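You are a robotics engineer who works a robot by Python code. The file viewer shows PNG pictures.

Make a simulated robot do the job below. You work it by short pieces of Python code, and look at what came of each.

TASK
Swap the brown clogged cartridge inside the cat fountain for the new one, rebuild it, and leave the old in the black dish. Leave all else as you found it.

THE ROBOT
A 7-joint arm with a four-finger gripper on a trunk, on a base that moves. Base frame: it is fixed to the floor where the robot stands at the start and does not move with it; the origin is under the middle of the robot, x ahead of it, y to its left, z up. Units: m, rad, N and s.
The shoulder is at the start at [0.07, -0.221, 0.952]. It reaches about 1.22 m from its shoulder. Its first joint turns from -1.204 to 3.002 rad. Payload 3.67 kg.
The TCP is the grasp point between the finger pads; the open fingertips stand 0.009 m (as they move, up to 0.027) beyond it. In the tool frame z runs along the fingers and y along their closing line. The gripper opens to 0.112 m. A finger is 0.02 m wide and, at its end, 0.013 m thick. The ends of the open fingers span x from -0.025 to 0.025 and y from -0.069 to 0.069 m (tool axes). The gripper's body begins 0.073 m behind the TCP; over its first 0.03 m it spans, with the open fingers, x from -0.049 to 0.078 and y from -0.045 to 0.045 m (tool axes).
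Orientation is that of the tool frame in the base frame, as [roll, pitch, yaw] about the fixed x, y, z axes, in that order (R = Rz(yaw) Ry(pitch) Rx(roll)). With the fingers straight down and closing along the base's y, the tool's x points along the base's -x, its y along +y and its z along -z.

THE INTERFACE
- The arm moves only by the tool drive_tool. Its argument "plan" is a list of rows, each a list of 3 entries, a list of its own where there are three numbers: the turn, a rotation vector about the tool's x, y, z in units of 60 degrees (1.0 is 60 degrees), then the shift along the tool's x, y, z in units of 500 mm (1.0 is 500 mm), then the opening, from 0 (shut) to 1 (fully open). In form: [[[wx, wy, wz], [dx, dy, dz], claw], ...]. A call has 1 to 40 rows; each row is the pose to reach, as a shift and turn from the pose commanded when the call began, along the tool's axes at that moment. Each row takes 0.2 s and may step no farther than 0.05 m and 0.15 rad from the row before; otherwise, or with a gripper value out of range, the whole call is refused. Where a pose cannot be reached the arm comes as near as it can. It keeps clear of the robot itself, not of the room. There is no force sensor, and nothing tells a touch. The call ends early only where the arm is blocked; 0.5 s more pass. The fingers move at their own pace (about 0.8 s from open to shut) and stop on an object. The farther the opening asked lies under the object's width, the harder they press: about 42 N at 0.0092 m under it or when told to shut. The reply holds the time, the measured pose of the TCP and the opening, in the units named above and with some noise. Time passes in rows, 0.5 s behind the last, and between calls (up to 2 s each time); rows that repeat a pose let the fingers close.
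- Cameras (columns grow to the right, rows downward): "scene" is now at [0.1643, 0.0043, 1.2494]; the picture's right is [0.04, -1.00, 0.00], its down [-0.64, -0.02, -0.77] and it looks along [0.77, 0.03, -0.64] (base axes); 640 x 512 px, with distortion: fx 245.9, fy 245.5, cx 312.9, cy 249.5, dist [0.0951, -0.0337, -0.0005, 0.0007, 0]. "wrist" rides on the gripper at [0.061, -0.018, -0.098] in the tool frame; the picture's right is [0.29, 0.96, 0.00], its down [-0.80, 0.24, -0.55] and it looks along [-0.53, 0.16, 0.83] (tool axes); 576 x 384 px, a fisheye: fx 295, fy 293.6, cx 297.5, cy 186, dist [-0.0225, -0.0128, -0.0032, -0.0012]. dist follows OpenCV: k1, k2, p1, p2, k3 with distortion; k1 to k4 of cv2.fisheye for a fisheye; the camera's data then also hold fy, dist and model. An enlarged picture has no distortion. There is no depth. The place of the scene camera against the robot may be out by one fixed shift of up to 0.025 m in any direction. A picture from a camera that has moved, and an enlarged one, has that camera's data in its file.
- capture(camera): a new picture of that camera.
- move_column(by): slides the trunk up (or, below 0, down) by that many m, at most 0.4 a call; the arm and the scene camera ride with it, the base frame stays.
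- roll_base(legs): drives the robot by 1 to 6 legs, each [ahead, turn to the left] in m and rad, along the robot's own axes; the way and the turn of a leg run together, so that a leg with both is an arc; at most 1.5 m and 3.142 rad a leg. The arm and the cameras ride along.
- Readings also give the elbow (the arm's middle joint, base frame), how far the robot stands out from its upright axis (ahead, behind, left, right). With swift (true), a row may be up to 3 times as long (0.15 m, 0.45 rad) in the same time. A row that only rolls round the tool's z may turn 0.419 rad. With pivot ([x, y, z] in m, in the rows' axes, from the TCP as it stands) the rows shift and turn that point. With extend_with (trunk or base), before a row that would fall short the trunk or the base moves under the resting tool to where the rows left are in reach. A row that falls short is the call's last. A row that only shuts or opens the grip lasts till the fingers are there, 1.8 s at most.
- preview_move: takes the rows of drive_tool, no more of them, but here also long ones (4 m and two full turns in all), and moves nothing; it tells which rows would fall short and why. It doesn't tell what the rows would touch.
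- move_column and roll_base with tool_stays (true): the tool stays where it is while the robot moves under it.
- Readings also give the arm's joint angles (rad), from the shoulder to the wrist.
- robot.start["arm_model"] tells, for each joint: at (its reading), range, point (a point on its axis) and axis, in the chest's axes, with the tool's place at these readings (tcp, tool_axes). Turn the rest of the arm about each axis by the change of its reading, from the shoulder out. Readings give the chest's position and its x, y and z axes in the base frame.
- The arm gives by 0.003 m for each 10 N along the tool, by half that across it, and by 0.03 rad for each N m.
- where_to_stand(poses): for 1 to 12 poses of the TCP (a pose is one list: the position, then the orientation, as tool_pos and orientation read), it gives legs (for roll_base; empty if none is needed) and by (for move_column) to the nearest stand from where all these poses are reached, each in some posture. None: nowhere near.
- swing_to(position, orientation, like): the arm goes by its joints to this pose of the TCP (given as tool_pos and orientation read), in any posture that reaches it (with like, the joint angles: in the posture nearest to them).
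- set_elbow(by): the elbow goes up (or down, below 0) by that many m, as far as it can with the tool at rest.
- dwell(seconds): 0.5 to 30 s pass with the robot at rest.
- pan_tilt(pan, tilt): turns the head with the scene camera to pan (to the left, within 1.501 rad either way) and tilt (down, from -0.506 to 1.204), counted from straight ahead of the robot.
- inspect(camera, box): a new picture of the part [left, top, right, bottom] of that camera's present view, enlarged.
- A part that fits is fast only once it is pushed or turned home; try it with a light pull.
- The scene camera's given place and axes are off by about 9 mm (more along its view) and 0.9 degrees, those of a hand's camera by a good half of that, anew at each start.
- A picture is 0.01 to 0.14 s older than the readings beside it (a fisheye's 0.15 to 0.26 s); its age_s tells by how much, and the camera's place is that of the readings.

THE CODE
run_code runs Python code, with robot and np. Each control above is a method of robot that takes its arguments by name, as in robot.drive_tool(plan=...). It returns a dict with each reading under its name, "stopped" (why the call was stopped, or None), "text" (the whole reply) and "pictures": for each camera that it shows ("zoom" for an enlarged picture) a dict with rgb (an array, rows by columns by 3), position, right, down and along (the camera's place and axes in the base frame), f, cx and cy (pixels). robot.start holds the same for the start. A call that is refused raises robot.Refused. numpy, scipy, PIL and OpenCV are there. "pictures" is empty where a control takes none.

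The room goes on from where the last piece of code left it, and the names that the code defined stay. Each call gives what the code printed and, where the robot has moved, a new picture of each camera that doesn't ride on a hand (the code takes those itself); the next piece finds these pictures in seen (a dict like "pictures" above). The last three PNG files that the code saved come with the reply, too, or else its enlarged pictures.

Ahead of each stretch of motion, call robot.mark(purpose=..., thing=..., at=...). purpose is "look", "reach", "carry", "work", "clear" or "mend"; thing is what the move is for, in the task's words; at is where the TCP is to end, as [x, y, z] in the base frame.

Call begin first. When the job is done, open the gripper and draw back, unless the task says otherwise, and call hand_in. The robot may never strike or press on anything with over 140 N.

Request:
begin()

```text
The code runs in /workdir/runs/start0.
t: 0.0
tool_pos: [0.4198, 0.3617, 1.0697]
orientation: [-3.141, 0.0, -3.141]
width: 0.1121
joint angles: [2.112, -0.15, 1.77, 1.581, 2.108, 1.66, -1.332]
elbow: [0.5003, -0.1083, 1.2212]
trunk travel left (down, up): [-0.4, 0.44]
robot x, y, heading: [-0.0008, -0.0014, -0.002]
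stands out: [0.592, 0.28, 0.44, 0.3]
chest position: [-0.0011, -0.001, 0.9615]
chest axes: [[1.0, 0.0, -0.0002], [0.0, 1.0, 0.0], [0.0002, 0.0, 1.0]]
head pan, tilt: [0.037, 0.695]
at 0 s; pictures: scene
```

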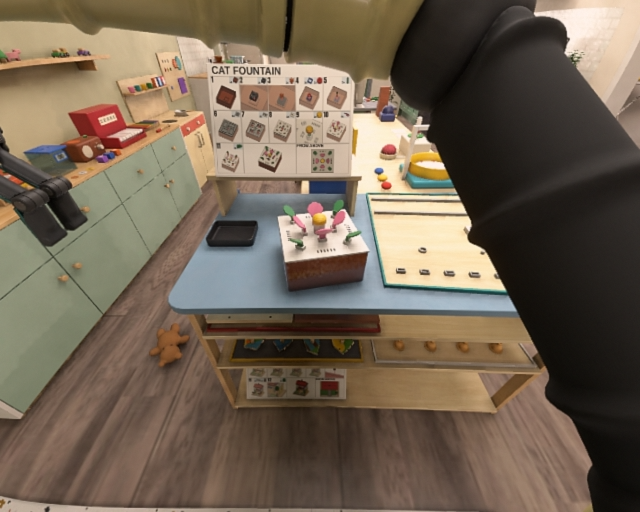

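```python
print(robot.start.keys())
print(robot.start['arm_model'])
from PIL import Image
def sv(p,n):
    Image.fromarray(p['rgb']).save(n)
r=robot.inspect(camera='scene',box=[200,55,370,191]); sv(r['pictures']['zoom'],'a.png'); print({k:v for k,v in r['pictures']['zoom'].items() if k!='rgb'}, r['pictures']['zoom']['rgb'].shape)
r=robot.inspect(camera='scene',box=[260,190,385,295]); sv(r['pictures']['zoom'],'b.png')
r=robot.inspect(camera='scene',box=[360,180,520,310]); sv(r['pictures']['zoom'],'c.png')
```

```text
dict_keys(['stopped', 'text', 't', 'tool_pos', 'orientation', 'width', 'joint angles', 'elbow', 'trunk travel left (down, up)', 'robot x, y, heading', 'stands out', 'chest position', 'chest axes', 'head pan, tilt', 'pictures', 'arm_model'])
{'at': [2.11167, -0.15027, 1.76924, 1.58109, 2.10801, 1.65894, -1.33116], 'range': [[-1.15192, 2.96706], [-0.40143, 2.56563], [-2.56563, 2.56563], [0.03491, 2.51327], [-2.86234, 2.86234], [-2.00713, 2.00713], [-3.00197, 3.00197]], 'point': [[0.0698, -0.1362, -0.0099], [0.0698, -0.2215, -0.0099], [0.2021, -0.1981, 0.0695], [0.5022, -0.1082, 0.2583], [0.4969, 0.0463, 0.2905], [0.4199, 0.3621, 0.3193], [0.4199, 0.3621, 0.2643]], 'axis': [[0.0, -1.0, 0.0], [0.515, 0.0, -0.8572], [0.8475, 0.1496, 0.5092], [-0.4796, -0.195, 0.8555], [-0.236, 0.9677, 0.0883], [-0.9715, -0.2369, -0.0005], [0.0004, 0.0003, -1.0]], 'slides': [False, False, False, False, False, False, False], 'tcp': [0.42, 0.3622, 0.0978], 'tool_axes': [[-1.0, 0.0005, -0.0004], [0.0005, 1.0, 0.0003], [0.0004, 0.0003, -1.0]]}
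{'position': array([0.1643, 0.0043, 1.2494]), 'right': array([ 0.0375, -0.9993,  0.    ]), 'down': array([-0.6394, -0.024 , -0.7685]), 'along': array([ 0.768 ,  0.0288, -0.6398]), 'f': 941.8, 'cx': 423.5, 'cy': 722.6, 'age_s': 0.031} (512, 640, 3)
at 0 s; pictures: a.png, b.png, c.png
```

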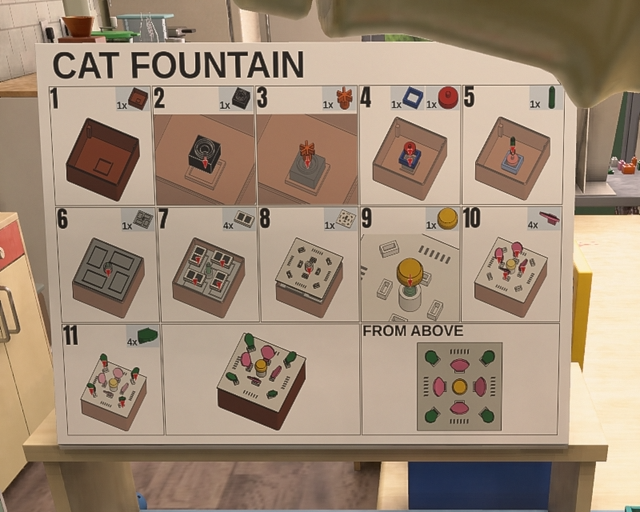

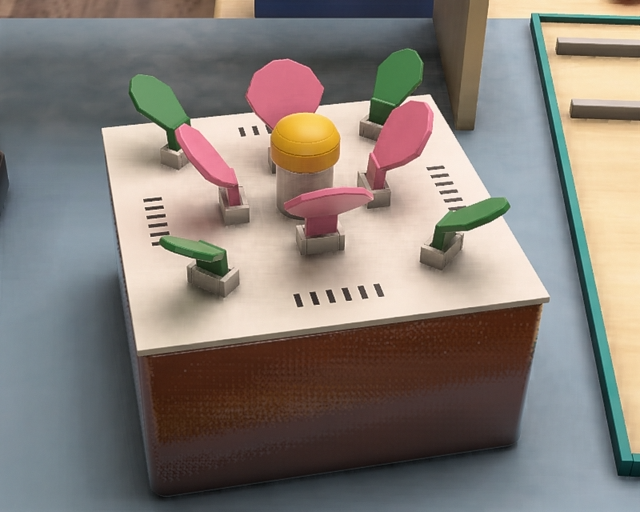

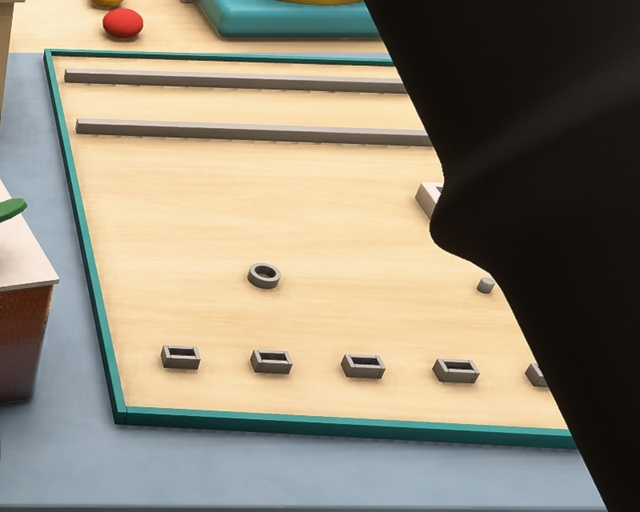

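```python
r=robot.inspect(camera='scene',box=[205,75,285,145]); sv(r['pictures']['zoom'],'a.png')
r=robot.inspect(camera='scene',box=[275,75,355,145]); sv(r['pictures']['zoom'],'b.png')
r=robot.inspect(camera='scene',box=[210,110,300,182]); sv(r['pictures']['zoom'],'c.png')
```

```text
at 0 s; pictures: a.png, b.png, c.png
```

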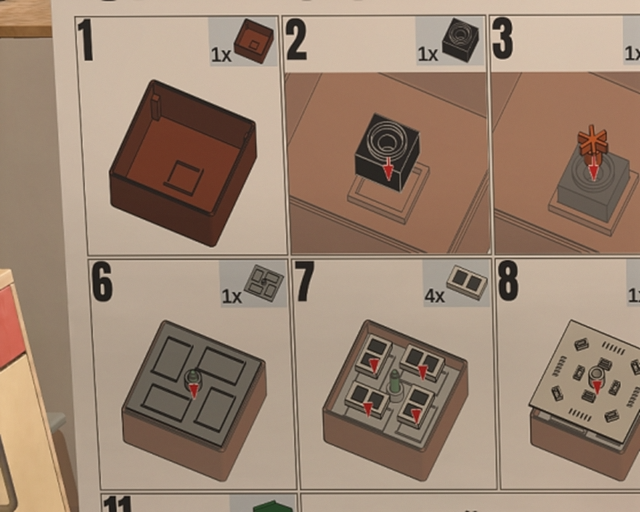

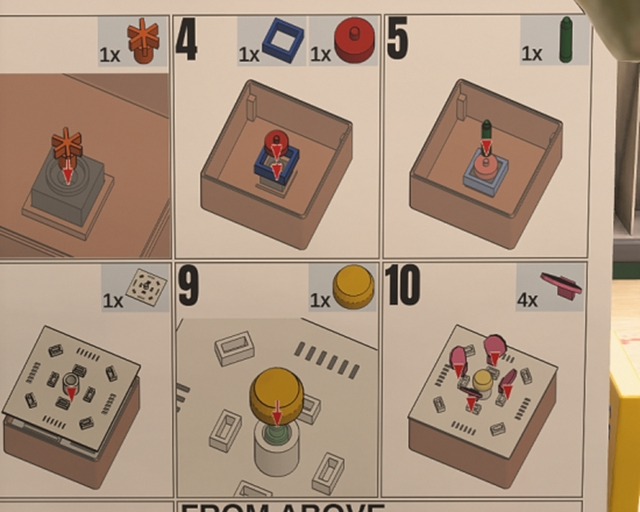

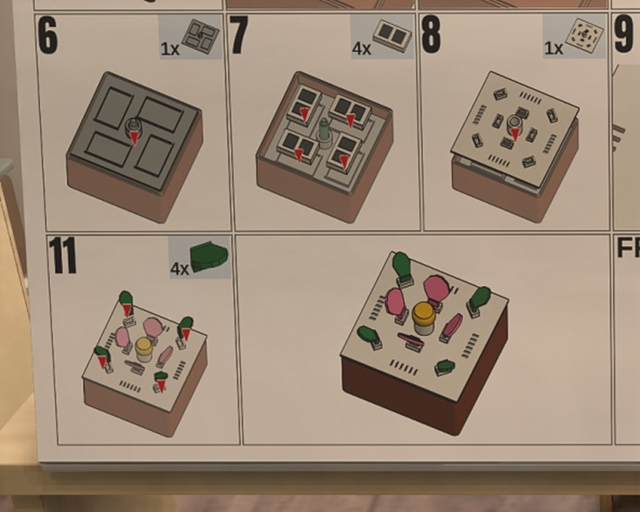

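```python
r=robot.inspect(camera='scene',box=[285,110,360,180]); sv(r['pictures']['zoom'],'a.png')
r=robot.inspect(camera='scene',box=[190,200,280,270]); sv(r['pictures']['zoom'],'b.png')
r=robot.capture(camera='wrist'); sv(r['pictures']['wrist'],'c.png');print({k:v for k,v in r['pictures']['wrist'].items() if k!='rgb'})
```

```text
{'position': array([0.3614, 0.3432, 1.1672]), 'right': array([-0.2871,  0.9579,  0.0011]), 'down': array([0.797 , 0.2382, 0.5551]), 'along': array([ 0.5315,  0.1601, -0.8318]), 'f': 295.0, 'cx': 297.5, 'cy': 186.0, 'fy': 293.6, 'dist': array([-0.0225, -0.0128, -0.0032, -0.0012]), 'model': 'fisheye', 'age_s': 0.207}
at 0 s; pictures: a.png, b.png, c.png
```

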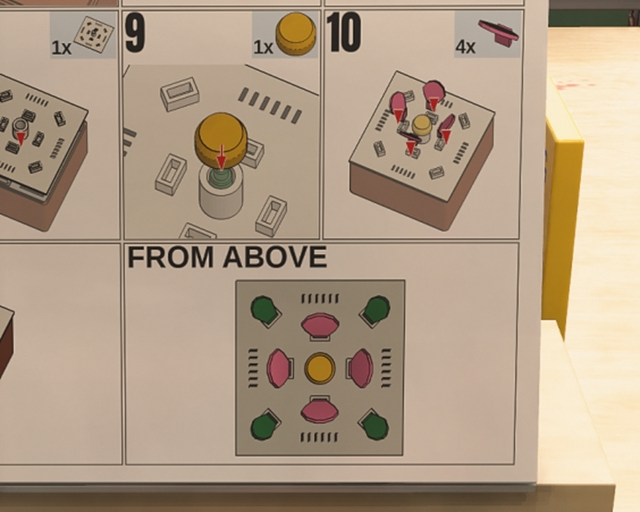

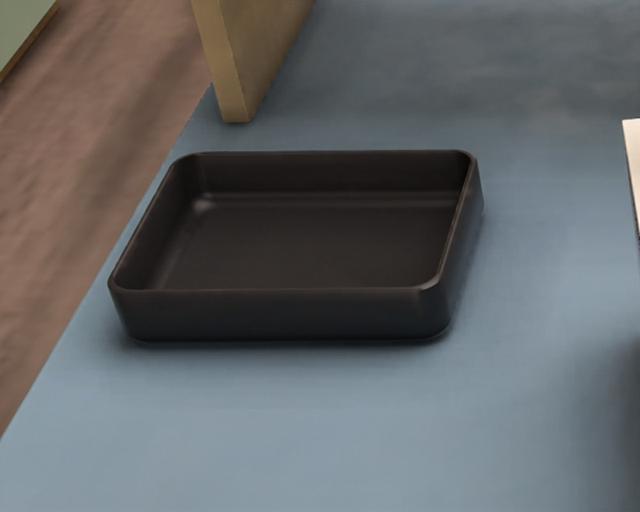

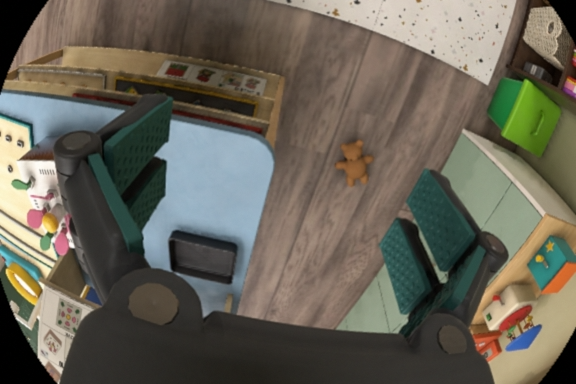

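```python
import cv2, os
from scipy.spatial.transform import Rotation as Rot
np.set_printoptions(precision=4,suppress=True)
def ray(p,u,v):
    fx=p['f']; fy=p.get('fy',fx)
    K=np.array([[fx,0,p['cx']],[0,fy,p['cy']],[0,0,1.]])
    pt=np.array([[[u,v]]],float)
    if 'dist' in p and p.get('model')=='fisheye':
        x,y=cv2.fisheye.undistortPoints(pt,K,np.array(p['dist'],float))[0,0]
    elif 'dist' in p:
        x,y=cv2.undistortPointsIter(pt,K,np.array(p['dist'],float),None,None,(3,100,1e-9))[0,0]
    else:
        x,y=(u-p['cx'])/fx,(v-p['cy'])/fy
    d=x*np.array(p['right'])+y*np.array(p['down'])+np.array(p['along'])
    return np.array(p['position'],float), d/np.linalg.norm(d)
def proj(p,X):
    X=np.atleast_2d(np.array(X,float))
    D=X-np.array(p['position'])
    c=np.stack([D@np.array(p['right']),D@np.array(p['down']),D@np.array(p['along'])],1)
    fx=p['f']; fy=p.get('fy',fx)
    K=np.array([[fx,0,p['cx']],[0,fy,p['cy']],[0,0,1.]])
    if 'dist' in p and p.get('model')=='fisheye':
        return cv2.fisheye.projectPoints(c[:,None,:],np.zeros(3),np.zeros(3),K,np.array(p['dist'],float))[0][:,0]
    d=np.array(p['dist'],float) if 'dist' in p else np.zeros(5)
    return cv2.projectPoints(c,np.zeros(3),np.zeros(3),K,d)[0][:,0]
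def onz(p,u,v,z):
    o,d=ray(p,u,v); return o+d*(z-o[2])/d[2]
def tri(rs):
    A=np.zeros((3,3));b=np.zeros(3)
    for o,d in rs:
        M=np.eye(3)-np.outer(d,d);A+=M;b+=M@o
    X=np.linalg.solve(A,b)
    return X,[round(float(np.linalg.norm(np.cross(X-o,d))),4) for o,d in rs]
def zoom(cam,box,n=None):
    p=robot.inspect(camera=cam,box=[int(b) for b in box])['pictures']['zoom']
    if n: sv(p,n)
    return p
def cap(cam,n=None):
    p=robot.capture(camera=cam)['pictures'][cam]
    if n: sv(p,n)
    return p
S0=cap('scene'); W0=cap('wrist')
zs_f=zoom('scene',[260,190,385,295])
zs_d=zoom('scene',[190,200,280,270])
zw_d=zoom('wrist',[150,210,270,300],'a.png')
zw_f=zoom('wrist',[0,130,150,270],'b.png')
zs_t=zoom('scene',[160,170,400,330],'c.png')
print(os.getcwd())
```

```text
/workdir/runs/start0
at 0 s; pictures: a.png, b.png, c.png
```

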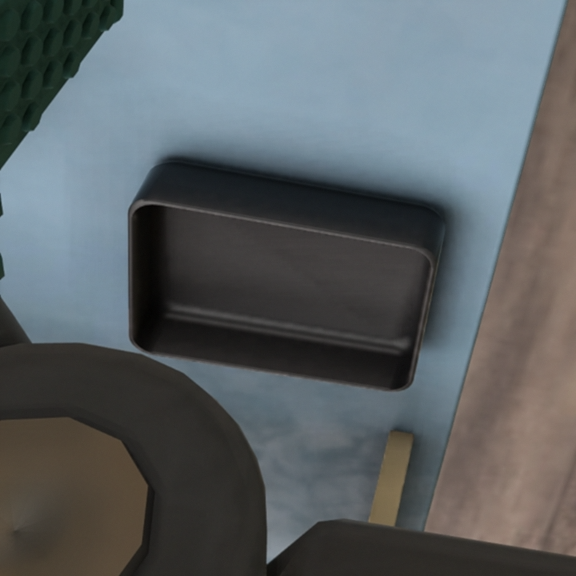

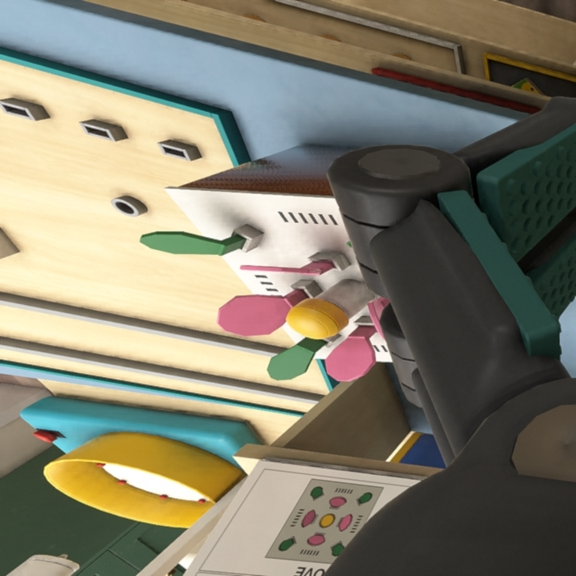

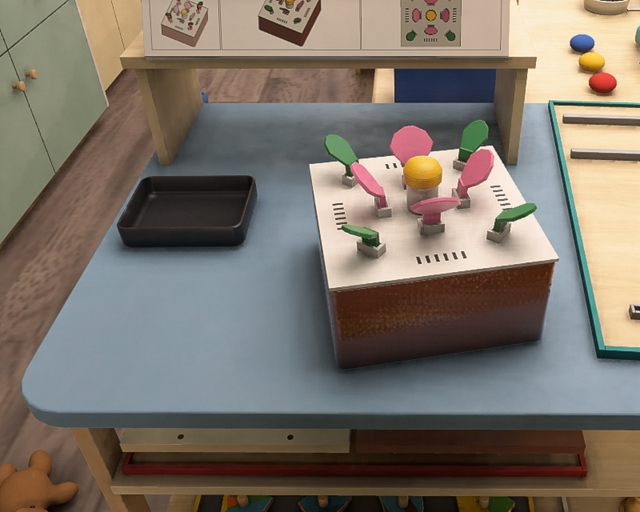

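```python
zs_b=zoom('scene',[360,180,520,310])
for n,a,b in [('dishNL',(zs_d,110,285),(zw_d,436,250)),('dishNR',(zs_d,435,288),(zw_d,132,203)),('dishFL',(zs_d,185,153),(zw_d,408,388)),('dishFR',(zs_d,472,152),(zw_d,133,348)),
  ('lidNR',(zs_f,549,298),(zw_f,165,188)),('cap',(zs_f,305,140),(zw_f,316,319)),('ring',(zs_b,264,272),(zw_f,126,205)),('slot1',(zs_b,181,351),(zw_f,174,150)),('slot2',(zs_b,272,355),(zw_f,98,130)),('leg',(zs_d,236,122),(zw_d,401,433)),
  ('leafNR',(zs_f,508,203),(zw_f,142,240)),('leafFR',(zs_f,405,50),(zw_f,272,372))]:
    print(n,*tri([ray(*a),ray(*b)]))
```

```text
dishNL [0.7619 0.3506 0.7957] [0.0096, 0.0096]
dishNR [0.7777 0.2171 0.7877] [0.011, 0.011]
dishFL [0.8626 0.3536 0.7959] [0.0092, 0.0092]
dishFR [0.8742 0.2217 0.7926] [0.0095, 0.0095]
lidNR [ 0.6558 -0.1229  0.8471] [0.0064, 0.0064]
cap [0.7249 0.0077 0.8961] [0.0051, 0.0051]
ring [ 0.7854 -0.3188  0.7512] [0.0055, 0.0055]
slot1 [ 0.6903 -0.2302  0.7534] [0.0064, 0.0064]
slot2 [ 0.6898 -0.2964  0.7511] [0.0056, 0.0056]
leg [0.93   0.3565 0.773 ] [0.0113, 0.0113]
leafNR [ 0.673  -0.0973  0.8932] [0.0046, 0.0046]
leafFR [ 0.8105 -0.05    0.9028] [0.0026, 0.0026]
at 0 s; pictures: 018_zoom.png
```

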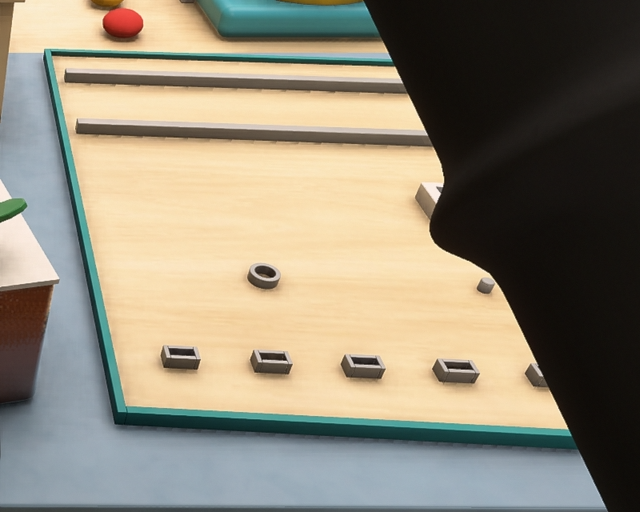

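```python
from scipy.spatial.transform import Slerp
def RPY(o): return Rot.from_euler('xyz',o)
def down(yaw): # fingers down; yaw 0 = closing along base y, camera toward the robot
    return Rot.from_euler('z',yaw)*Rot.from_matrix(np.diag([-1.,1,-1]))
class C: pass
C.p=np.array(robot.start['tool_pos'],float); C.R=RPY(robot.start['orientation']); C.w=1.0; C.last=robot.start
WMAX=0.112
def path(wps,v=0.04,w=0.11,blend=0.04,ease=True):
    # wps: list of (pos,Rot or None,claw or None)
    P=[C.p];R=[C.R];G=[C.w]
    for p,r,g in wps:
        P.append(P[-1] if p is None else np.array(p,float));R.append(R[-1] if r is None else r);G.append(G[-1] if g is None else g)
    vs=v if isinstance(v,(list,tuple)) else [v]*len(wps)
    T=[0]
    for i in range(len(wps)):
        T.append(T[-1]+max(np.linalg.norm(P[i+1]-P[i])/vs[i],(R[i].inv()*R[i+1]).magnitude()/w,1e-3))
    T=np.array(T);P=np.array(P)
    sl=Slerp(T,Rot.concatenate(R))
    def pos(t):
        x=np.array([np.interp(t,T,P[:,k]) for k in range(3)])
        for i in range(1,len(T)-1):
            la=np.linalg.norm(P[i]-P[i-1]);lb=np.linalg.norm(P[i+1]-P[i])
            if la<1e-5 or lb<1e-5: continue
            b=min(blend,la*0.45,lb*0.45)
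            ta=T[i]-(T[i]-T[i-1])*b/la; tb=T[i]+(T[i+1]-T[i])*b/lb
            if ta<t<tb:
                s=0.5*(t-ta)/(T[i]-ta) if t<T[i] else 0.5+0.5*(t-T[i])/(tb-T[i])
                A=P[i]+(P[i-1]-P[i])*b/la;B=P[i]+(P[i+1]-P[i])*b/lb
                x=(1-s)**2*A+2*s*(1-s)*P[i]+s*s*B
        return x
    n=int(np.ceil(T[-1]))+(2 if ease and T[-1]>2 else 0); n=max(n,1)
    sp=np.ones(n)
    if ease and n>=4: sp[0]=sp[-1]=0.35; sp[1]=sp[-2]=0.75
    ts=np.minimum(np.cumsum(sp)/sp.sum()*T[-1],T[-1])
    return [(pos(t),sl(t),float(np.interp(t,T,G))) for t in ts]
def rows_of(poses):
    return [[list(map(float,(C.R.inv()*r).as_rotvec()/np.radians(60))),list(map(float,C.R.inv().apply(p-C.p)/0.5)),float(np.clip(g,0,1))] for p,r,g in poses]
def report(r):
    C.last=r
    e=np.array(r['tool_pos'])-C.p; a=(RPY(r['orientation'])*C.R.inv()).as_rotvec()
    print('t',r['t'],'pos',r['tool_pos'],'err mm',(e*1e3).round(1),'rot err',a.round(3),'w',r['width'],'stop',r['stopped'],'elbow',r['elbow'],'q',r['joint angles'])
def run(poses,**kw):
    while poses:
        ch,poses=poses[:40],poses[40:]
        r=robot.drive_tool(plan=rows_of(ch),**kw)
        C.p,C.R,C.w=ch[-1]
        report(r)
        if r['stopped']: print(r['text']); break
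    return r
def go(wps,**kw): return run(path(wps,**kw))
def prev(wps,**kw):
    ps=path(wps,**kw); k=max(1,int(np.ceil(len(ps)/38))); ps=ps[::-1][::k][::-1]
    print(robot.preview_move(plan=rows_of(ps))['text'])
for uv in [(549,298),(137,352),(103,129),(436,93)]: print(onz(zs_f,*uv,0.85))
prev([([0.56,0.17,1.06],down(0.08),None),([0.70,0.0,1.02],down(0.17),None)])
```

```text
[ 0.6425 -0.1196  0.85  ]
[0.5937 0.0873 0.85  ]
[0.7951 0.1336 0.85  ]
[ 0.8463 -0.0751  0.85  ]
every row is in reach
at 0 s; pictures: scene
```

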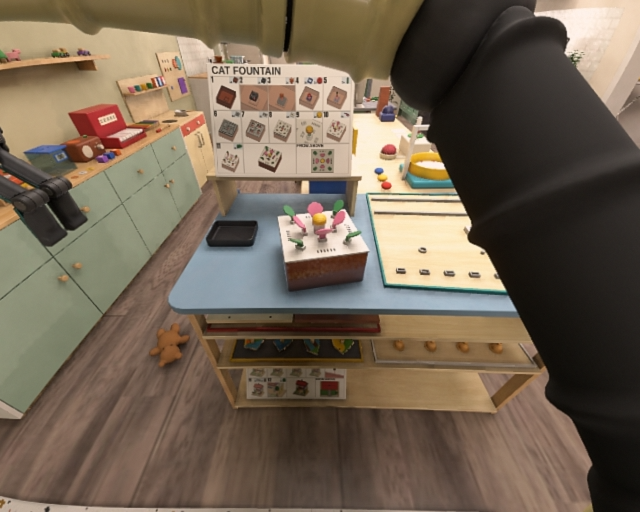

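```python
PICS={}
def snap(name,cam='wrist',n=None):
    r=robot.capture(camera=cam); p=r['pictures'][cam]
    p['tool_pos']=r.get('tool_pos',C.last['tool_pos']); p['orientation']=r.get('orientation',C.last['orientation'])
    PICS[name]=p
    if n: sv(p,n)
    return p
PICS['W0']=W0; PICS['S0']=S0
robot.mark(purpose='reach',thing='yellow cap of the cat fountain',at=[0.725,0.005,0.90])
go([([0.60,0.10,1.05],down(0.15),0.85)])
snap('W1',n='a.png')
z1f=zoom('wrist',[100,120,400,330],'b.png')
print({k:v for k,v in PICS['W1'].items() if k!='rgb'})
```

```text
t 2.5 pos [0.6003, 0.1005, 1.0586] err mm [0.3 0.5 8.6] rot err [-0.001  0.003 -0.001] w 0.0961 stop None elbow [0.5218, -0.3654, 1.1686] q [2.016, 0.347, 1.686, 1.751, 2.04, 1.745, -1.819]
{'position': array([0.5423, 0.074 , 1.1562]), 'right': array([-0.4268,  0.9043,  0.0011]), 'down': array([0.7548, 0.3557, 0.5511]), 'along': array([ 0.498 ,  0.236 , -0.8344]), 'f': 295.0, 'cx': 297.5, 'cy': 186.0, 'fy': 293.6, 'dist': array([-0.0225, -0.0128, -0.0032, -0.0012]), 'model': 'fisheye', 'age_s': 0.21, 'tool_pos': [0.6003, 0.1005, 1.0586], 'orientation': [-3.141, -0.003, -2.993]}
at 2 s; pictures: scene, a.png, b.png
```

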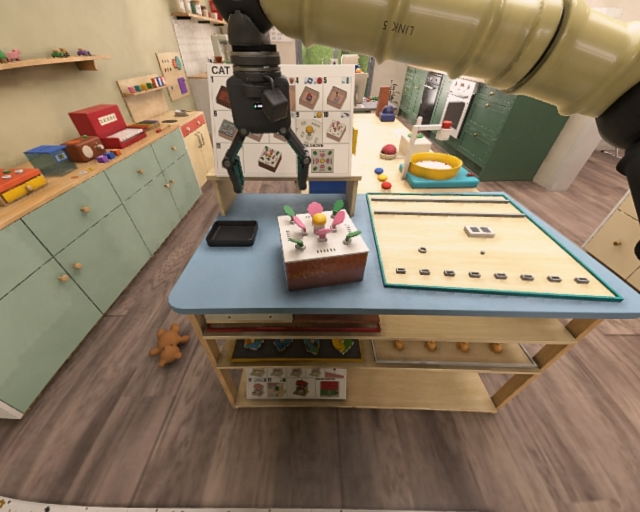

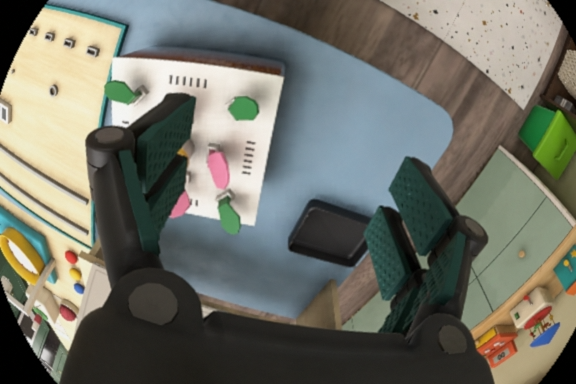

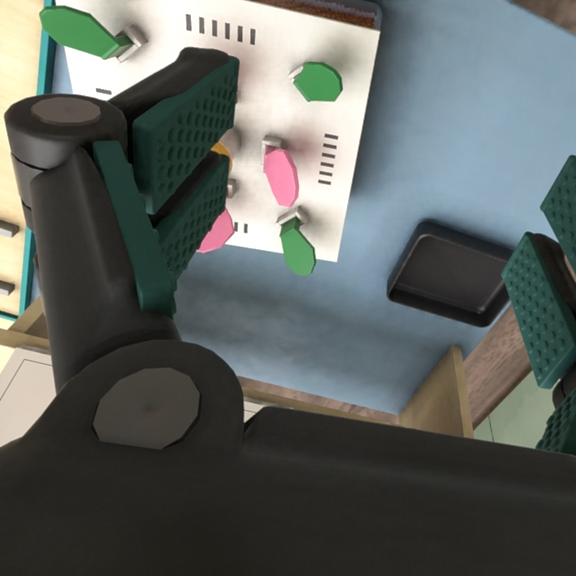

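```python
print(C.last['text'])
S1=snap('S1','scene')
zs_c=zoom('scene',[450,210,510,258],'a.png')
zs_B=zoom('scene',[360,170,640,320],'b.png')
zs_g=zoom('scene',[200,70,350,200],'c.png')
print({k:v for k,v in S1.items() if k!='rgb'})
```

```text
t: 2.5
tool_pos: [0.6003, 0.1005, 1.0586]
orientation: [-3.141, -0.003, -2.993]
width: 0.0961
joint angles: [2.016, 0.347, 1.686, 1.751, 2.04, 1.745, -1.819]
elbow: [0.5218, -0.3654, 1.1686]
joints allow a turn about the tool's z of: [5.411, -1.222]
trunk travel left (down, up): [-0.4, 0.44]
robot x, y, heading: [-0.0008, -0.0014, -0.002]
stands out: [0.651, 0.28, 0.3, 0.438]
chest position: [-0.0013, -0.0012, 0.9614]
chest axes: [[1.0, 0.0, 0.0], [0.0, 1.0, 0.0001], [0.0, -0.0001, 1.0]]
head pan, tilt: [0.037, 0.695]
{'position': array([0.1642, 0.0041, 1.2493]), 'right': array([ 0.0375, -0.9993, -0.0001]), 'down': array([-0.6393, -0.0239, -0.7686]), 'along': array([ 0.7681,  0.0289, -0.6397]), 'f': 245.9, 'cx': 312.9, 'cy': 249.5, 'fy': 245.5, 'dist': array([ 0.0951, -0.0337, -0.0005,  0.0007,  0.    ]), 'model': 'radial', 'age_s': 0.034, 'tool_pos': [0.6003, 0.1005, 1.0586], 'orientation': [-3.141, -0.003, -2.993]}
at 2 s; pictures: a.png, b.png, c.png
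```

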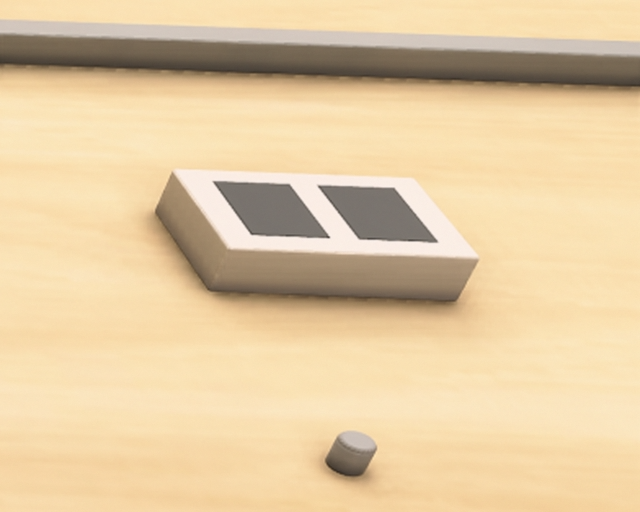

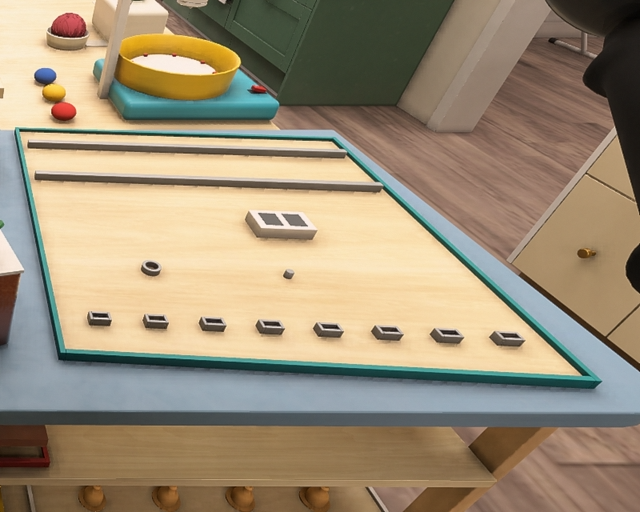

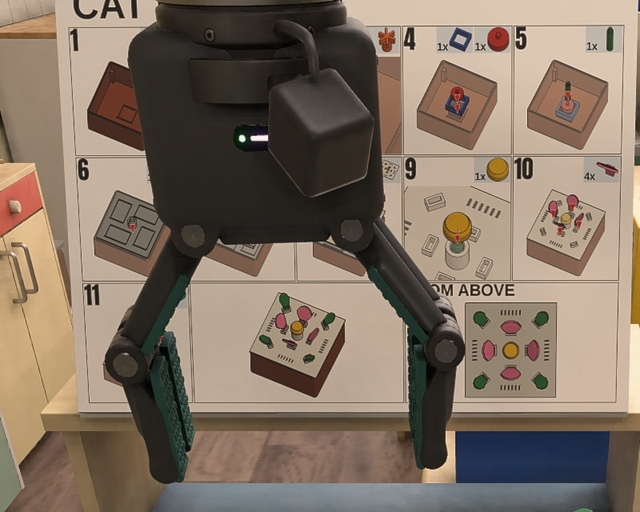

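```python
AM=robot.start['arm_model']
def fk(q,chest=None):
    T=np.eye(4)
    pts=[]
    for i in range(7):
        a=np.array(AM['axis'][i]);a=a/np.linalg.norm(a);p=np.array(AM['point'][i])
        pts.append(T[:3,:3]@p+T[:3,3])
        Rm=Rot.from_rotvec(a*(q[i]-AM['at'][i])).as_matrix()
        Ti=np.eye(4);Ti[:3,:3]=Rm;Ti[:3,3]=p-Rm@p
        T=T@Ti
    c=np.array(C.last['chest position']) if chest is None else np.array(chest)
    return T[:3,:3]@np.array(AM['tcp'])+T[:3,3]+c, T[:3,:3]@np.array(AM['tool_axes']).T, np.array(pts)+c
print(fk(robot.start['joint angles'])[0],robot.start['tool_pos'])
print(fk(C.last['joint angles'])[0],C.last['tool_pos'])
for i in range(4):
    r=robot.capture(camera='wrist'); print(r.keys() if i==0 else '', r.get('tool_pos'), r['pictures']['wrist']['position'], r['pictures']['wrist']['along'])
print(r['text'])
```

```text
[0.4187 0.3608 1.0598] [0.4198, 0.3617, 1.0697]
[0.5985 0.0988 1.0488] [0.6003, 0.1005, 1.0586]
dict_keys(['stopped', 'text', 'taken', 'pictures']) None [0.5423 0.074  1.1562] [ 0.498   0.236  -0.8344]
 None [0.5423 0.074  1.1562] [ 0.498   0.236  -0.8344]
 None [0.5423 0.074  1.1562] [ 0.498   0.236  -0.8344]
 None [0.5423 0.074  1.1562] [ 0.498   0.236  -0.8344]
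taken
at 2 s; pictures: none, as the robot has not moved
```

```python
go([([0.70,0.01,1.0],down(0.228),0.7)])
snap('W2',n='a.png')
z2f=zoom('wrist',[170,0,430,260],'b.png')
print({k:v for k,v in PICS['W2'].items() if k!='rgb'}); print(fk(C.last['joint angles'])[0])
```

```text
t 4.5 pos [0.6989, 0.0095, 1.0091] err mm [-1.1 -0.5  9.1] rot err [0.003 0.004 0.001] w 0.0779 stop None elbow [0.5178, -0.4282, 1.1224] q [1.929, 0.473, 1.63, 1.681, 1.92, 1.751, -2.121]
{'position': array([ 0.6447, -0.0234,  1.106 ]), 'right': array([-0.4982,  0.8671,  0.0041]), 'down': array([0.7241, 0.4135, 0.5521]), 'along': array([ 0.477 ,  0.2779, -0.8338]), 'f': 295.0, 'cx': 297.5, 'cy': 186.0, 'fy': 293.6, 'dist': array([-0.0225, -0.0128, -0.0032, -0.0012]), 'model': 'fisheye', 'age_s': 0.206, 'tool_pos': [0.6989, 0.0095, 1.0091], 'orientation': [3.138, -0.003, -2.913]}
[0.6976 0.0081 0.9985]
at 4 s; pictures: scene, a.png, b.png
```

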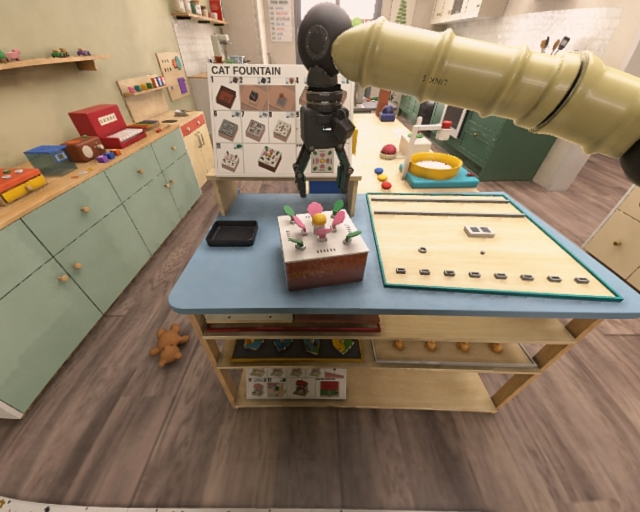

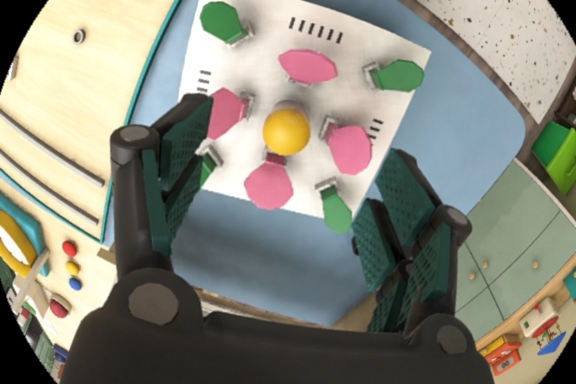

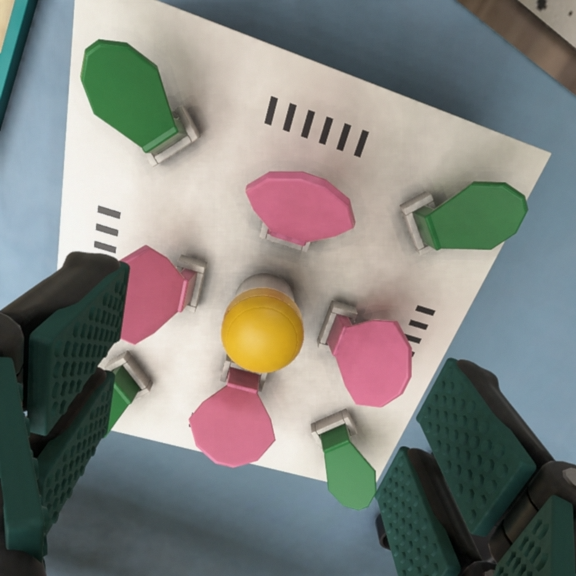

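```python
C.p=C.p+np.array([0,0,0.009])
z2L=zoom('wrist',[100,80,260,260],'a.png')
z2R=zoom('wrist',[330,130,490,310],'b.png')
zs_g2=zoom('scene',[275,140,375,250],'c.png')
```

```text
at 4 s; pictures: a.png, b.png, c.png
```

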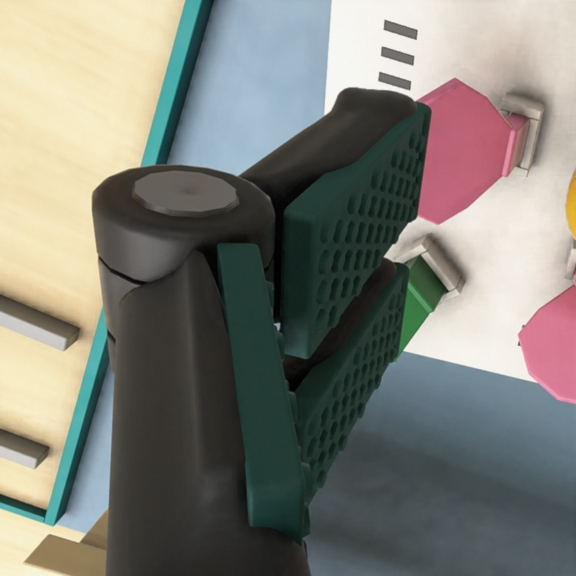

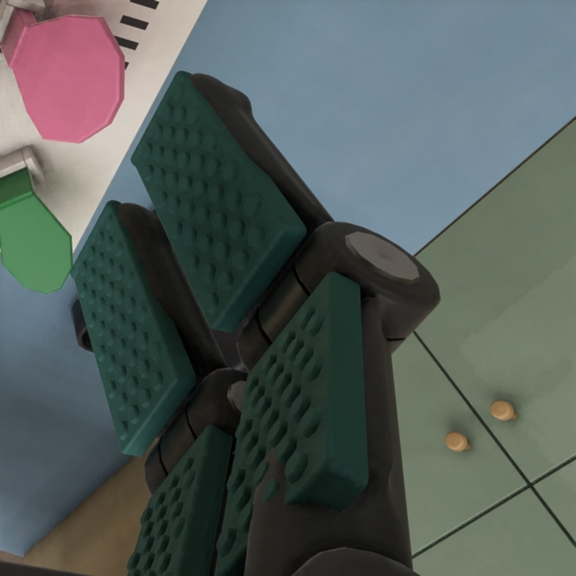

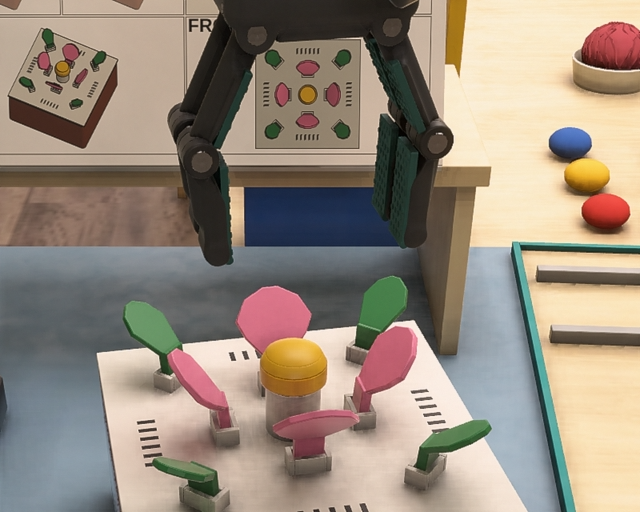

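```python
def toolray(p,u,v,pose):
    o,d=ray(p,u,v); R=RPY(pose['orientation']); return R.inv().apply(o-np.array(pose['tool_pos'])),R.inv().apply(d)
pad=[(z2L,431,107,-1,.025,'t'),(z2L,417,215,-1,.005,'t'),(z2L,311,222,-1,.025,'r'),(z2L,306,358,-1,.005,'r'),(z2L,409,267,-1,-.005,'t'),(z2L,398,357,-1,-.025,'t'),
(z2R,177,73,1,.025,'t'),(z2R,131,160,1,.005,'t'),(z2R,288,232,1,.025,'r'),(z2R,217,327,1,.005,'r'),(z2R,107,203,1,-.005,'t'),(z2R,71,270,1,-.025,'t'),(z2R,178,378,1,-.005,'r'),(z2R,124,452,1,-.025,'r')]
for p,u,v,s,x,k in pad:
    o,d=toolray(p,u,v,PICS['W2']); X=o+d*(s*0.0392-o[1])/d[1]; print(s,x,k,X*1e3)
print(o)
for n in ['W1','W2']:
    R=RPY(PICS[n]['orientation']);print(R.inv().apply(PICS[n]['position']-np.array(PICS[n]['tool_pos'])),R.inv().apply([PICS[n]['right'],PICS[n]['down'],PICS[n]['along']]))
```

```text
-1 0.025 t [ 25.8077 -39.2      0.1427]
-1 0.005 t [  9.9393 -39.2      0.4062]
-1 0.025 r [ 28.015  -39.2    -40.3757]
-1 0.005 r [ 13.4615 -39.2    -39.9674]
-1 -0.005 t [  1.711 -39.2    -0.318]
-1 -0.025 t [-15.5281 -39.2      0.3877]
1 0.025 t [17.1611 39.2    22.5214]
1 0.005 t [-2.0696 39.2    22.3011]
1 0.025 r [ 18.6821  39.2    -24.9765]
1 0.005 r [  1.0297  39.2    -24.6102]
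1 -0.005 t [-13.0736  39.2     22.6735]
1 -0.025 t [-31.7177  39.2     22.7352]
1 -0.005 r [-10.2662  39.2    -24.2269]
1 -0.025 r [-28.6888  39.2    -24.0708]
[ 0.0605 -0.0194 -0.0968]
[ 0.0616 -0.0177 -0.0974] [[ 0.2882  0.9575 -0.0008]
 [-0.7975  0.2397 -0.5536]
 [-0.53    0.1602  0.8327]]
[ 0.0605 -0.0194 -0.0968] [[ 0.2888  0.9574  0.0002]
 [-0.7973  0.2406 -0.5536]
 [-0.5301  0.1596  0.8328]]
at 4 s; pictures: none, as the robot has not moved
```

```python
z2b=zoom('wrist',[0,10,140,150],'a.png')
z2c=zoom('wrist',[245,85,335,175],'b.png')
z2d=zoom('wrist',[20,130,150,260],'c.png')
def blob(p,u,v,r=9,dark=True):
    g=p['rgb'].astype(float).mean(2); u=int(round(u));v=int(round(v))
    x0,y0=max(u-2*r,0),max(v-2*r,0)
    sub=g[y0:v+2*r+1,x0:u+2*r+1]
    lo=sub[max(v-y0-2,0):v-y0+3,max(u-x0-2,0):u-x0+3].min(); hi=np.percentile(sub,75)
    m=(sub<(lo+hi)/2).astype(np.uint8)
    n,lab,st,ce=cv2.connectedComponentsWithStats(m,connectivity=4)
    k=1+np.argmin(np.linalg.norm(ce[1:]-[u-x0,v-y0],axis=1))
    return float(ce[k][0]+x0),float(ce[k][1]+y0)
for p,L in [(zs_f,[(298,300),(314,298),(331,296),(347,294),(363,292),(379,290)]),(z2f,[(362,143),(344,137),(326,130),(308,123),(290,117),(271,110)]),(z1f,[(253,37),(240,34),(228,31),(215,28),(202,25),(189,22)]),(zw_f,[(335,221),(325,220),(314,219),(304,218),(293,217),(283,216)])]:
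    print([np.round(blob(p,*a),1).tolist() for a in L])
```

```text
[[298.0, 300.0], [314.0, 297.9], [330.3, 295.9], [346.4, 293.9], [362.3, 291.9], [378.4, 289.9]]
[[360.9, 143.2], [343.4, 136.6], [325.5, 130.3], [307.5, 123.7], [289.2, 117.1], [270.7, 110.2]]
[[252.1, 36.7], [239.6, 34.0], [227.0, 30.7], [214.0, 27.8], [201.0, 24.8], [188.1, 22.3]]
[[332.7, 219.4], [322.8, 218.8], [313.1, 218.6], [302.8, 217.6], [293.0, 217.2], [282.8, 216.4]]
at 4 s; pictures: a.png, b.png, c.png
```

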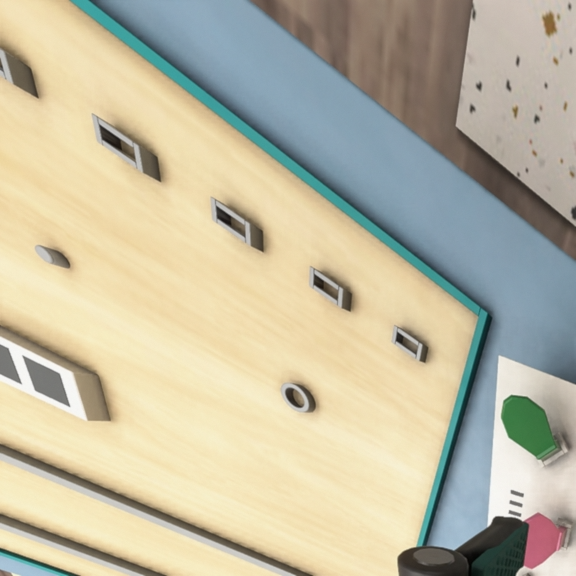

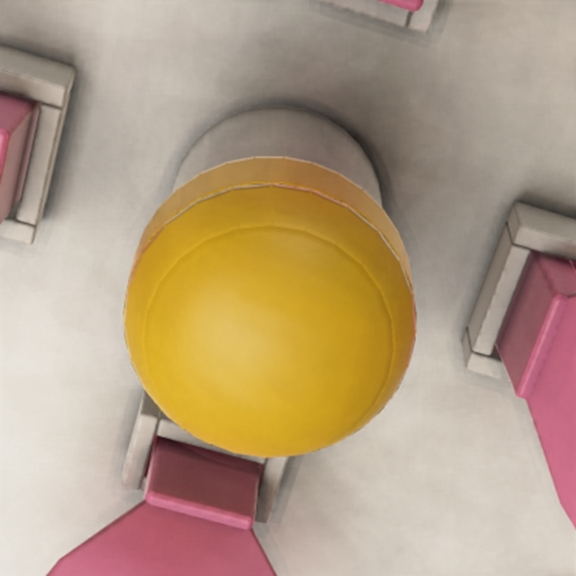

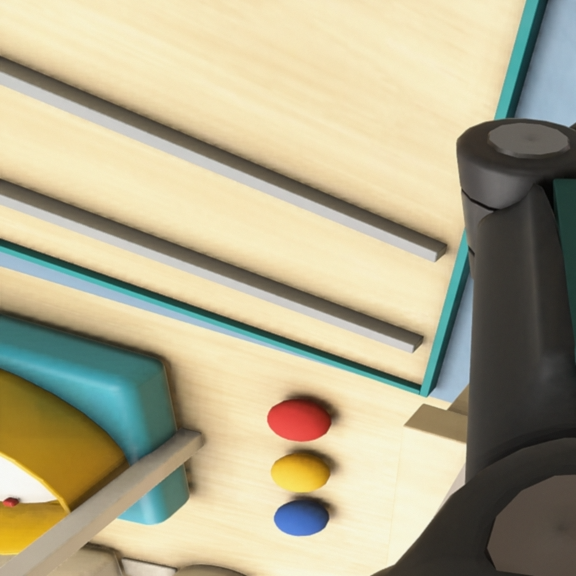

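```python
from scipy.optimize import least_squares
PICS['W0']['tool_pos']=robot.start['tool_pos'];PICS['W0']['orientation']=robot.start['orientation']
def camR(p): return np.array([p['right'],p['down'],p['along']]).T
OBS=[]
def ob(name,p,st,u,v,s=1.0): OBS.append((name,p,st,u,v,s))
for p,st,L in [(zs_f,'S',[(298,300),(314,298),(331,296),(347,294),(363,292),(379,290)]),(z2f,'W2',[(362,143),(344,137),(326,130),(308,123),(290,117),(271,110)]),(z1f,'W1',[(253,37),(240,34),(228,31),(215,28),(202,25),(189,22)]),(zw_f,'W0',[(335,221),(325,220),(314,219),(304,218),(293,217),(283,216)])]:
    for i,a in enumerate(L): ob('bar%d'%i,p,st,*blob(p,*a),0.7)
ST={id(zs_f):'S',id(zs_b):'S',id(zs_c):'S',id(zs_B):'S',id(zs_d):'S',id(z1f):'W1',id(z2f):'W2',id(z2b):'W2',id(z2d):'W2',id(zw_f):'W0',id(zw_d):'W0'}
for n,L,s in [('lidNL',[(zs_f,137,352),(z1f,381,29),(z2f,550,153)],1.5),('lidFL',[(zs_f,103,129),(z1f,336,261)],1.5),('lidNR',[(zs_f,549,298),(zw_f,165,188),(z2b,499,356)],1.5),
 ('ring',[(zs_b,264,272),(zw_f,126,205),(z2b,295,397)],1.5),('slot1',[(zs_b,180,350.5),(zw_f,174,150),(z2b,407,341)],2),('slot2',[(zs_b,271,355),(zw_f,98,130),(z2b,325,286)],2),
 ('slot3',[(zs_b,363,359.5),(zw_f,19,108),(z2b,231,221)],2),('slot4',[(zs_b,455,364),(z2b,115,142)],2),('pin',[(zs_c,356,442),(z2b,44,253)],2),
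 ('cFL',[(zs_c,174,170),(z2b,86,420)],2),('cNL',[(zs_c,229,248),(z2b,72,371)],2),('red',[(zs_B,64,111),(z2d,299,419)],1.5),('yel',[(zs_B,54,92),(z2d,301,471)],1.5),('blu',[(zs_B,45,76),(z2d,301,518)],1.5),
 ('dNL',[(zs_d,112,287),(zw_d,434,250),],5),('dNR',[(zs_d,432,287),(zw_d,134,204),(z1f,420,235)],5),('dFL',[(zs_d,188,155),(zw_d,408,387),(z1f,488,324)],5),('dFR',[(zs_d,470,153),(zw_d,134,346),(z1f,389,294)],5),('leg',[(zs_d,236,122),(zw_d,401,433)],4)]:
    for p,u,v in L: ob(n,p,ST[id(p)],u,v,s)
PADS=[(p,'W2',u,v,s,x,k,0.0784) for p,u,v,s,x,k in pad]
CAL={'w':np.zeros(6),'s':np.zeros(6)}; LM={}; STA={}
def corr(p,st,cal=None,sta=None):
    # returns picture dict with corrected pose; offsets in the camera's nominal frame
    cal=cal or CAL; sta=STA if sta is None else sta
    c=cal['s'] if st[0]=='S' else cal['w']
    Rc=camR(p); q=dict(p)
    R2=Rc@Rot.from_rotvec(c[:3]).as_matrix(); o=np.array(p['position'])+Rc@c[3:]
    if st in sta:
        R2=Rot.from_rotvec(sta[st][:3]).as_matrix()@R2; o=o+sta[st][3:]
    q['position']=o;q['right'],q['down'],q['along']=R2.T
    return q
R_TC=np.array([[0.2885,0.9575,0.0],[-0.7974,0.2402,-0.5536],[-0.5300,0.1598,0.8328]]).T; P_TC=np.array([0.061,-0.018,-0.098])
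def cray(p,u,v):
    o,d=ray(p,u,v); return camR(p).T@d
def BA(verbose=True):
    names=sorted({o[0] for o in OBS if sum(1 for k in OBS if k[0]==o[0])>1}); sts=sorted({o[2] for o in OBS})
    O=[o for o in OBS if o[0] in names]
    X0=[LM[n] if n in LM else tri([ray(o[1],o[3],o[4]) for o in O if o[0]==n])[0] for n in names]
    cr=np.array([cray(o[1],o[3],o[4]) for o in O]); Rs=np.array([camR(o[1]) for o in O]); Ps=np.array([o[1]['position'] for o in O])
    sig=np.array([max(o[5]/o[1]['f'],0.0005) for o in O]); isS=np.array([o[2][0]=='S' for o in O]); si=np.array([sts.index(o[2]) for o in O]); ni=np.array([names.index(o[0]) for o in O])
    pr=np.array([cray(a[0],a[2],a[3]) for a in PADS]); ws=sorted({a[7] for a in PADS})
    ns=len(sts)
    def f(x):
        w,s=x[:6],x[6:12]; st=x[12:12+6*ns].reshape(-1,6); X=x[12+6*ns:12+6*ns+3*len(names)].reshape(-1,3); g=x[12+6*ns+3*len(names):]
        c=np.where(isS[:,None],s,w)
        d=Rot.from_rotvec(st[si,:3]).apply(np.einsum('nij,nj->ni',Rs,Rot.from_rotvec(c[:,:3]).apply(cr)))
        o=Ps+np.einsum('nij,nj->ni',Rs,c[:,3:])+st[si,3:]
        D=X[ni]-o; D/=np.linalg.norm(D,axis=1)[:,None]
        r=[(np.cross(D,d)/sig[:,None]).ravel()]
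        oc=P_TC+R_TC@w[3:]; dd=Rot.from_rotvec(w[:3]).apply(pr)@R_TC.T
        Xp=np.array([[np.sign(a[5])*(g[0] if abs(a[5])>0.01 else g[1]),a[4]*(a[7]/2+g[2]),g[4+ws.index(a[7])]-(0 if a[6]=='t' else g[3])] for a in PADS])
        D=Xp-oc; D/=np.linalg.norm(D,axis=1)[:,None]
        r.append((np.cross(D,dd)/0.004).ravel())
        r+= [w[:3]/0.008,w[3:]/0.004,s[:3]/0.012,s[3:]/0.015,(st[:,:3]/0.0012).ravel(),(st[:,3:]/0.0006).ravel(),[(g[0]-0.024)/0.001,(g[1]-0.006)/0.001,g[2]/0.0007]]
        return np.concatenate(r)
    x0=np.concatenate([CAL['w'],CAL['s'],np.zeros(6*ns),np.ravel(X0),[0.024,0.006,0,0.045],[0.018]*len(ws)])
    S=least_squares(f,x0,loss='soft_l1',f_scale=2.0,x_scale=0.001); x=S.x
    CAL['w']=x[:6];CAL['s']=x[6:12]
    for i,s in enumerate(sts): STA[s]=x[12+6*i:18+6*i]
    for i,n in enumerate(names): LM[n]=x[12+6*ns+3*i:15+6*ns+3*i]
    r=f(x); e=np.linalg.norm(r[:3*len(O)].reshape(-1,3),axis=1)
    cov=np.sqrt(np.diag(np.linalg.pinv(S.jac.T@S.jac)))
    if verbose:
        print('wrist',CAL['w'],'sd',cov[:6],'\ncam in tool',P_TC+R_TC@x[3:6],'\nscene',CAL['s'],'\npad',x[12+6*ns+3*len(names):],ws)
        print('rms',np.sqrt((e**2).mean()),'bad',[(o[0],o[2],round(k,1)) for o,k in zip(O,e) if k>2.5])
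        print('pad res',np.linalg.norm(r[3*len(O):3*len(O)+3*len(PADS)].reshape(-1,3),axis=1).round(1))
        print({s:(STA[s]*1e3).round(1).tolist() for s in sts})
BA()
for n in LM: print(n,LM[n])
```

```text
wrist [ 0.0154  0.0055  0.0014  0.0018  0.0002 -0.0005] sd [0.0056 0.0034 0.0024 0.0005 0.0024 0.0033] 
cam in tool [ 0.0616 -0.0163 -0.0986] 
scene [ 0.0044  0.006   0.0079 -0.0101 -0.0063  0.0266] 
pad [0.0229 0.0053 0.0004 0.0434 0.0148] [0.0784]
rms 0.34233026101869063 bad []
pad res [1.  1.5 2.4 1.6 1.  2.5 0.9 1.6 1.8 1.6 1.2 1.2 1.4 1.9]
{'S': [0.0, -0.0, -0.1, 0.0, 0.0, -0.0], 'W0': [-0.2, -0.1, 0.2, 0.1, 0.1, 0.0], 'W1': [0.0, 0.1, -0.1, -0.1, -0.0, 0.0], 'W2': [0.2, 0.1, 0.2, 0.0, -0.0, -0.0]}
bar0 [0.6378 0.0168 0.8603]
bar1 [0.6395 0.0089 0.8603]
bar2 [0.6413 0.001  0.8602]
bar3 [ 0.6431 -0.0068  0.8602]
bar4 [ 0.6449 -0.0147  0.8601]
bar5 [ 0.6467 -0.0226  0.8601]
blu [ 1.5184 -0.3057  0.7027]
cFL [ 0.8848 -0.4581  0.772 ]
cNL [ 0.8419 -0.4549  0.7736]
dFL [0.8779 0.3553 0.7837]
dFR [0.8773 0.2228 0.7883]
dNL [0.7727 0.3511 0.7877]
dNR [0.7819 0.2187 0.7853]
leg [0.9486 0.3595 0.7594]
lidFL [0.7932 0.1337 0.8591]
lidNL [0.5992 0.0908 0.8592]
lidNR [ 0.6447 -0.1062  0.8582]
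pin [ 0.761  -0.4553  0.7673]
red [ 1.3094 -0.3032  0.7152]
ring [ 0.7686 -0.2926  0.7661]
slot1 [ 0.675  -0.2054  0.772 ]
slot2 [ 0.6734 -0.2667  0.7708]
slot3 [ 0.6709 -0.3277  0.7703]
slot4 [ 0.6678 -0.3876  0.7715]
yel [ 1.4005 -0.3005  0.7145]
at 4 s; pictures: none, as the robot has not moved
```

```python
def circ(c,r,z,n=60):
    a=np.linspace(0,2*np.pi,n); return np.stack([c[0]+r*np.cos(a),c[1]+r*np.sin(a),z+0*a],1)
def over(p,st,curves,n,scale=1):
    q=corr(p,st); im=np.ascontiguousarray(p['rgb'].copy())
    if scale!=1: im=cv2.resize(im,None,fx=scale,fy=scale,interpolation=cv2.INTER_CUBIC)
    cols=[(255,0,0),(0,255,0),(0,80,255),(0,255,255),(255,0,255),(255,255,0)]
    for i,c in enumerate(curves):
        uv=(proj(q,c)+0.5)*scale-0.5
        if len(uv)==1: cv2.circle(im,tuple(np.round(uv[0]).astype(int).tolist()),3,cols[i%6],1)
        else: cv2.polylines(im,[np.round(uv*16).astype(np.int32)],False,cols[i%6],1,cv2.LINE_AA,4)
    Image.fromarray(im).save(n)
zs_cap=zoom('scene',[298,200,342,244])
X,e=tri([ray(corr(zs_f,'S'),305.5,138),ray(corr(z2c,'W2'),270,320)]); print(X,e)
c=X[:2]
cur=[circ(c,0.0175,X[2]),circ(c,0.0175,X[2]-0.01),circ(c,0.015,0.859)]
over(zs_cap,'S',cur,'a.png'); over(z2c,'W2',cur,'b.png')
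```

```text
[0.7196 0.0146 0.9013] [0.0002, 0.0002]
at 4 s; pictures: a.png, b.png
```

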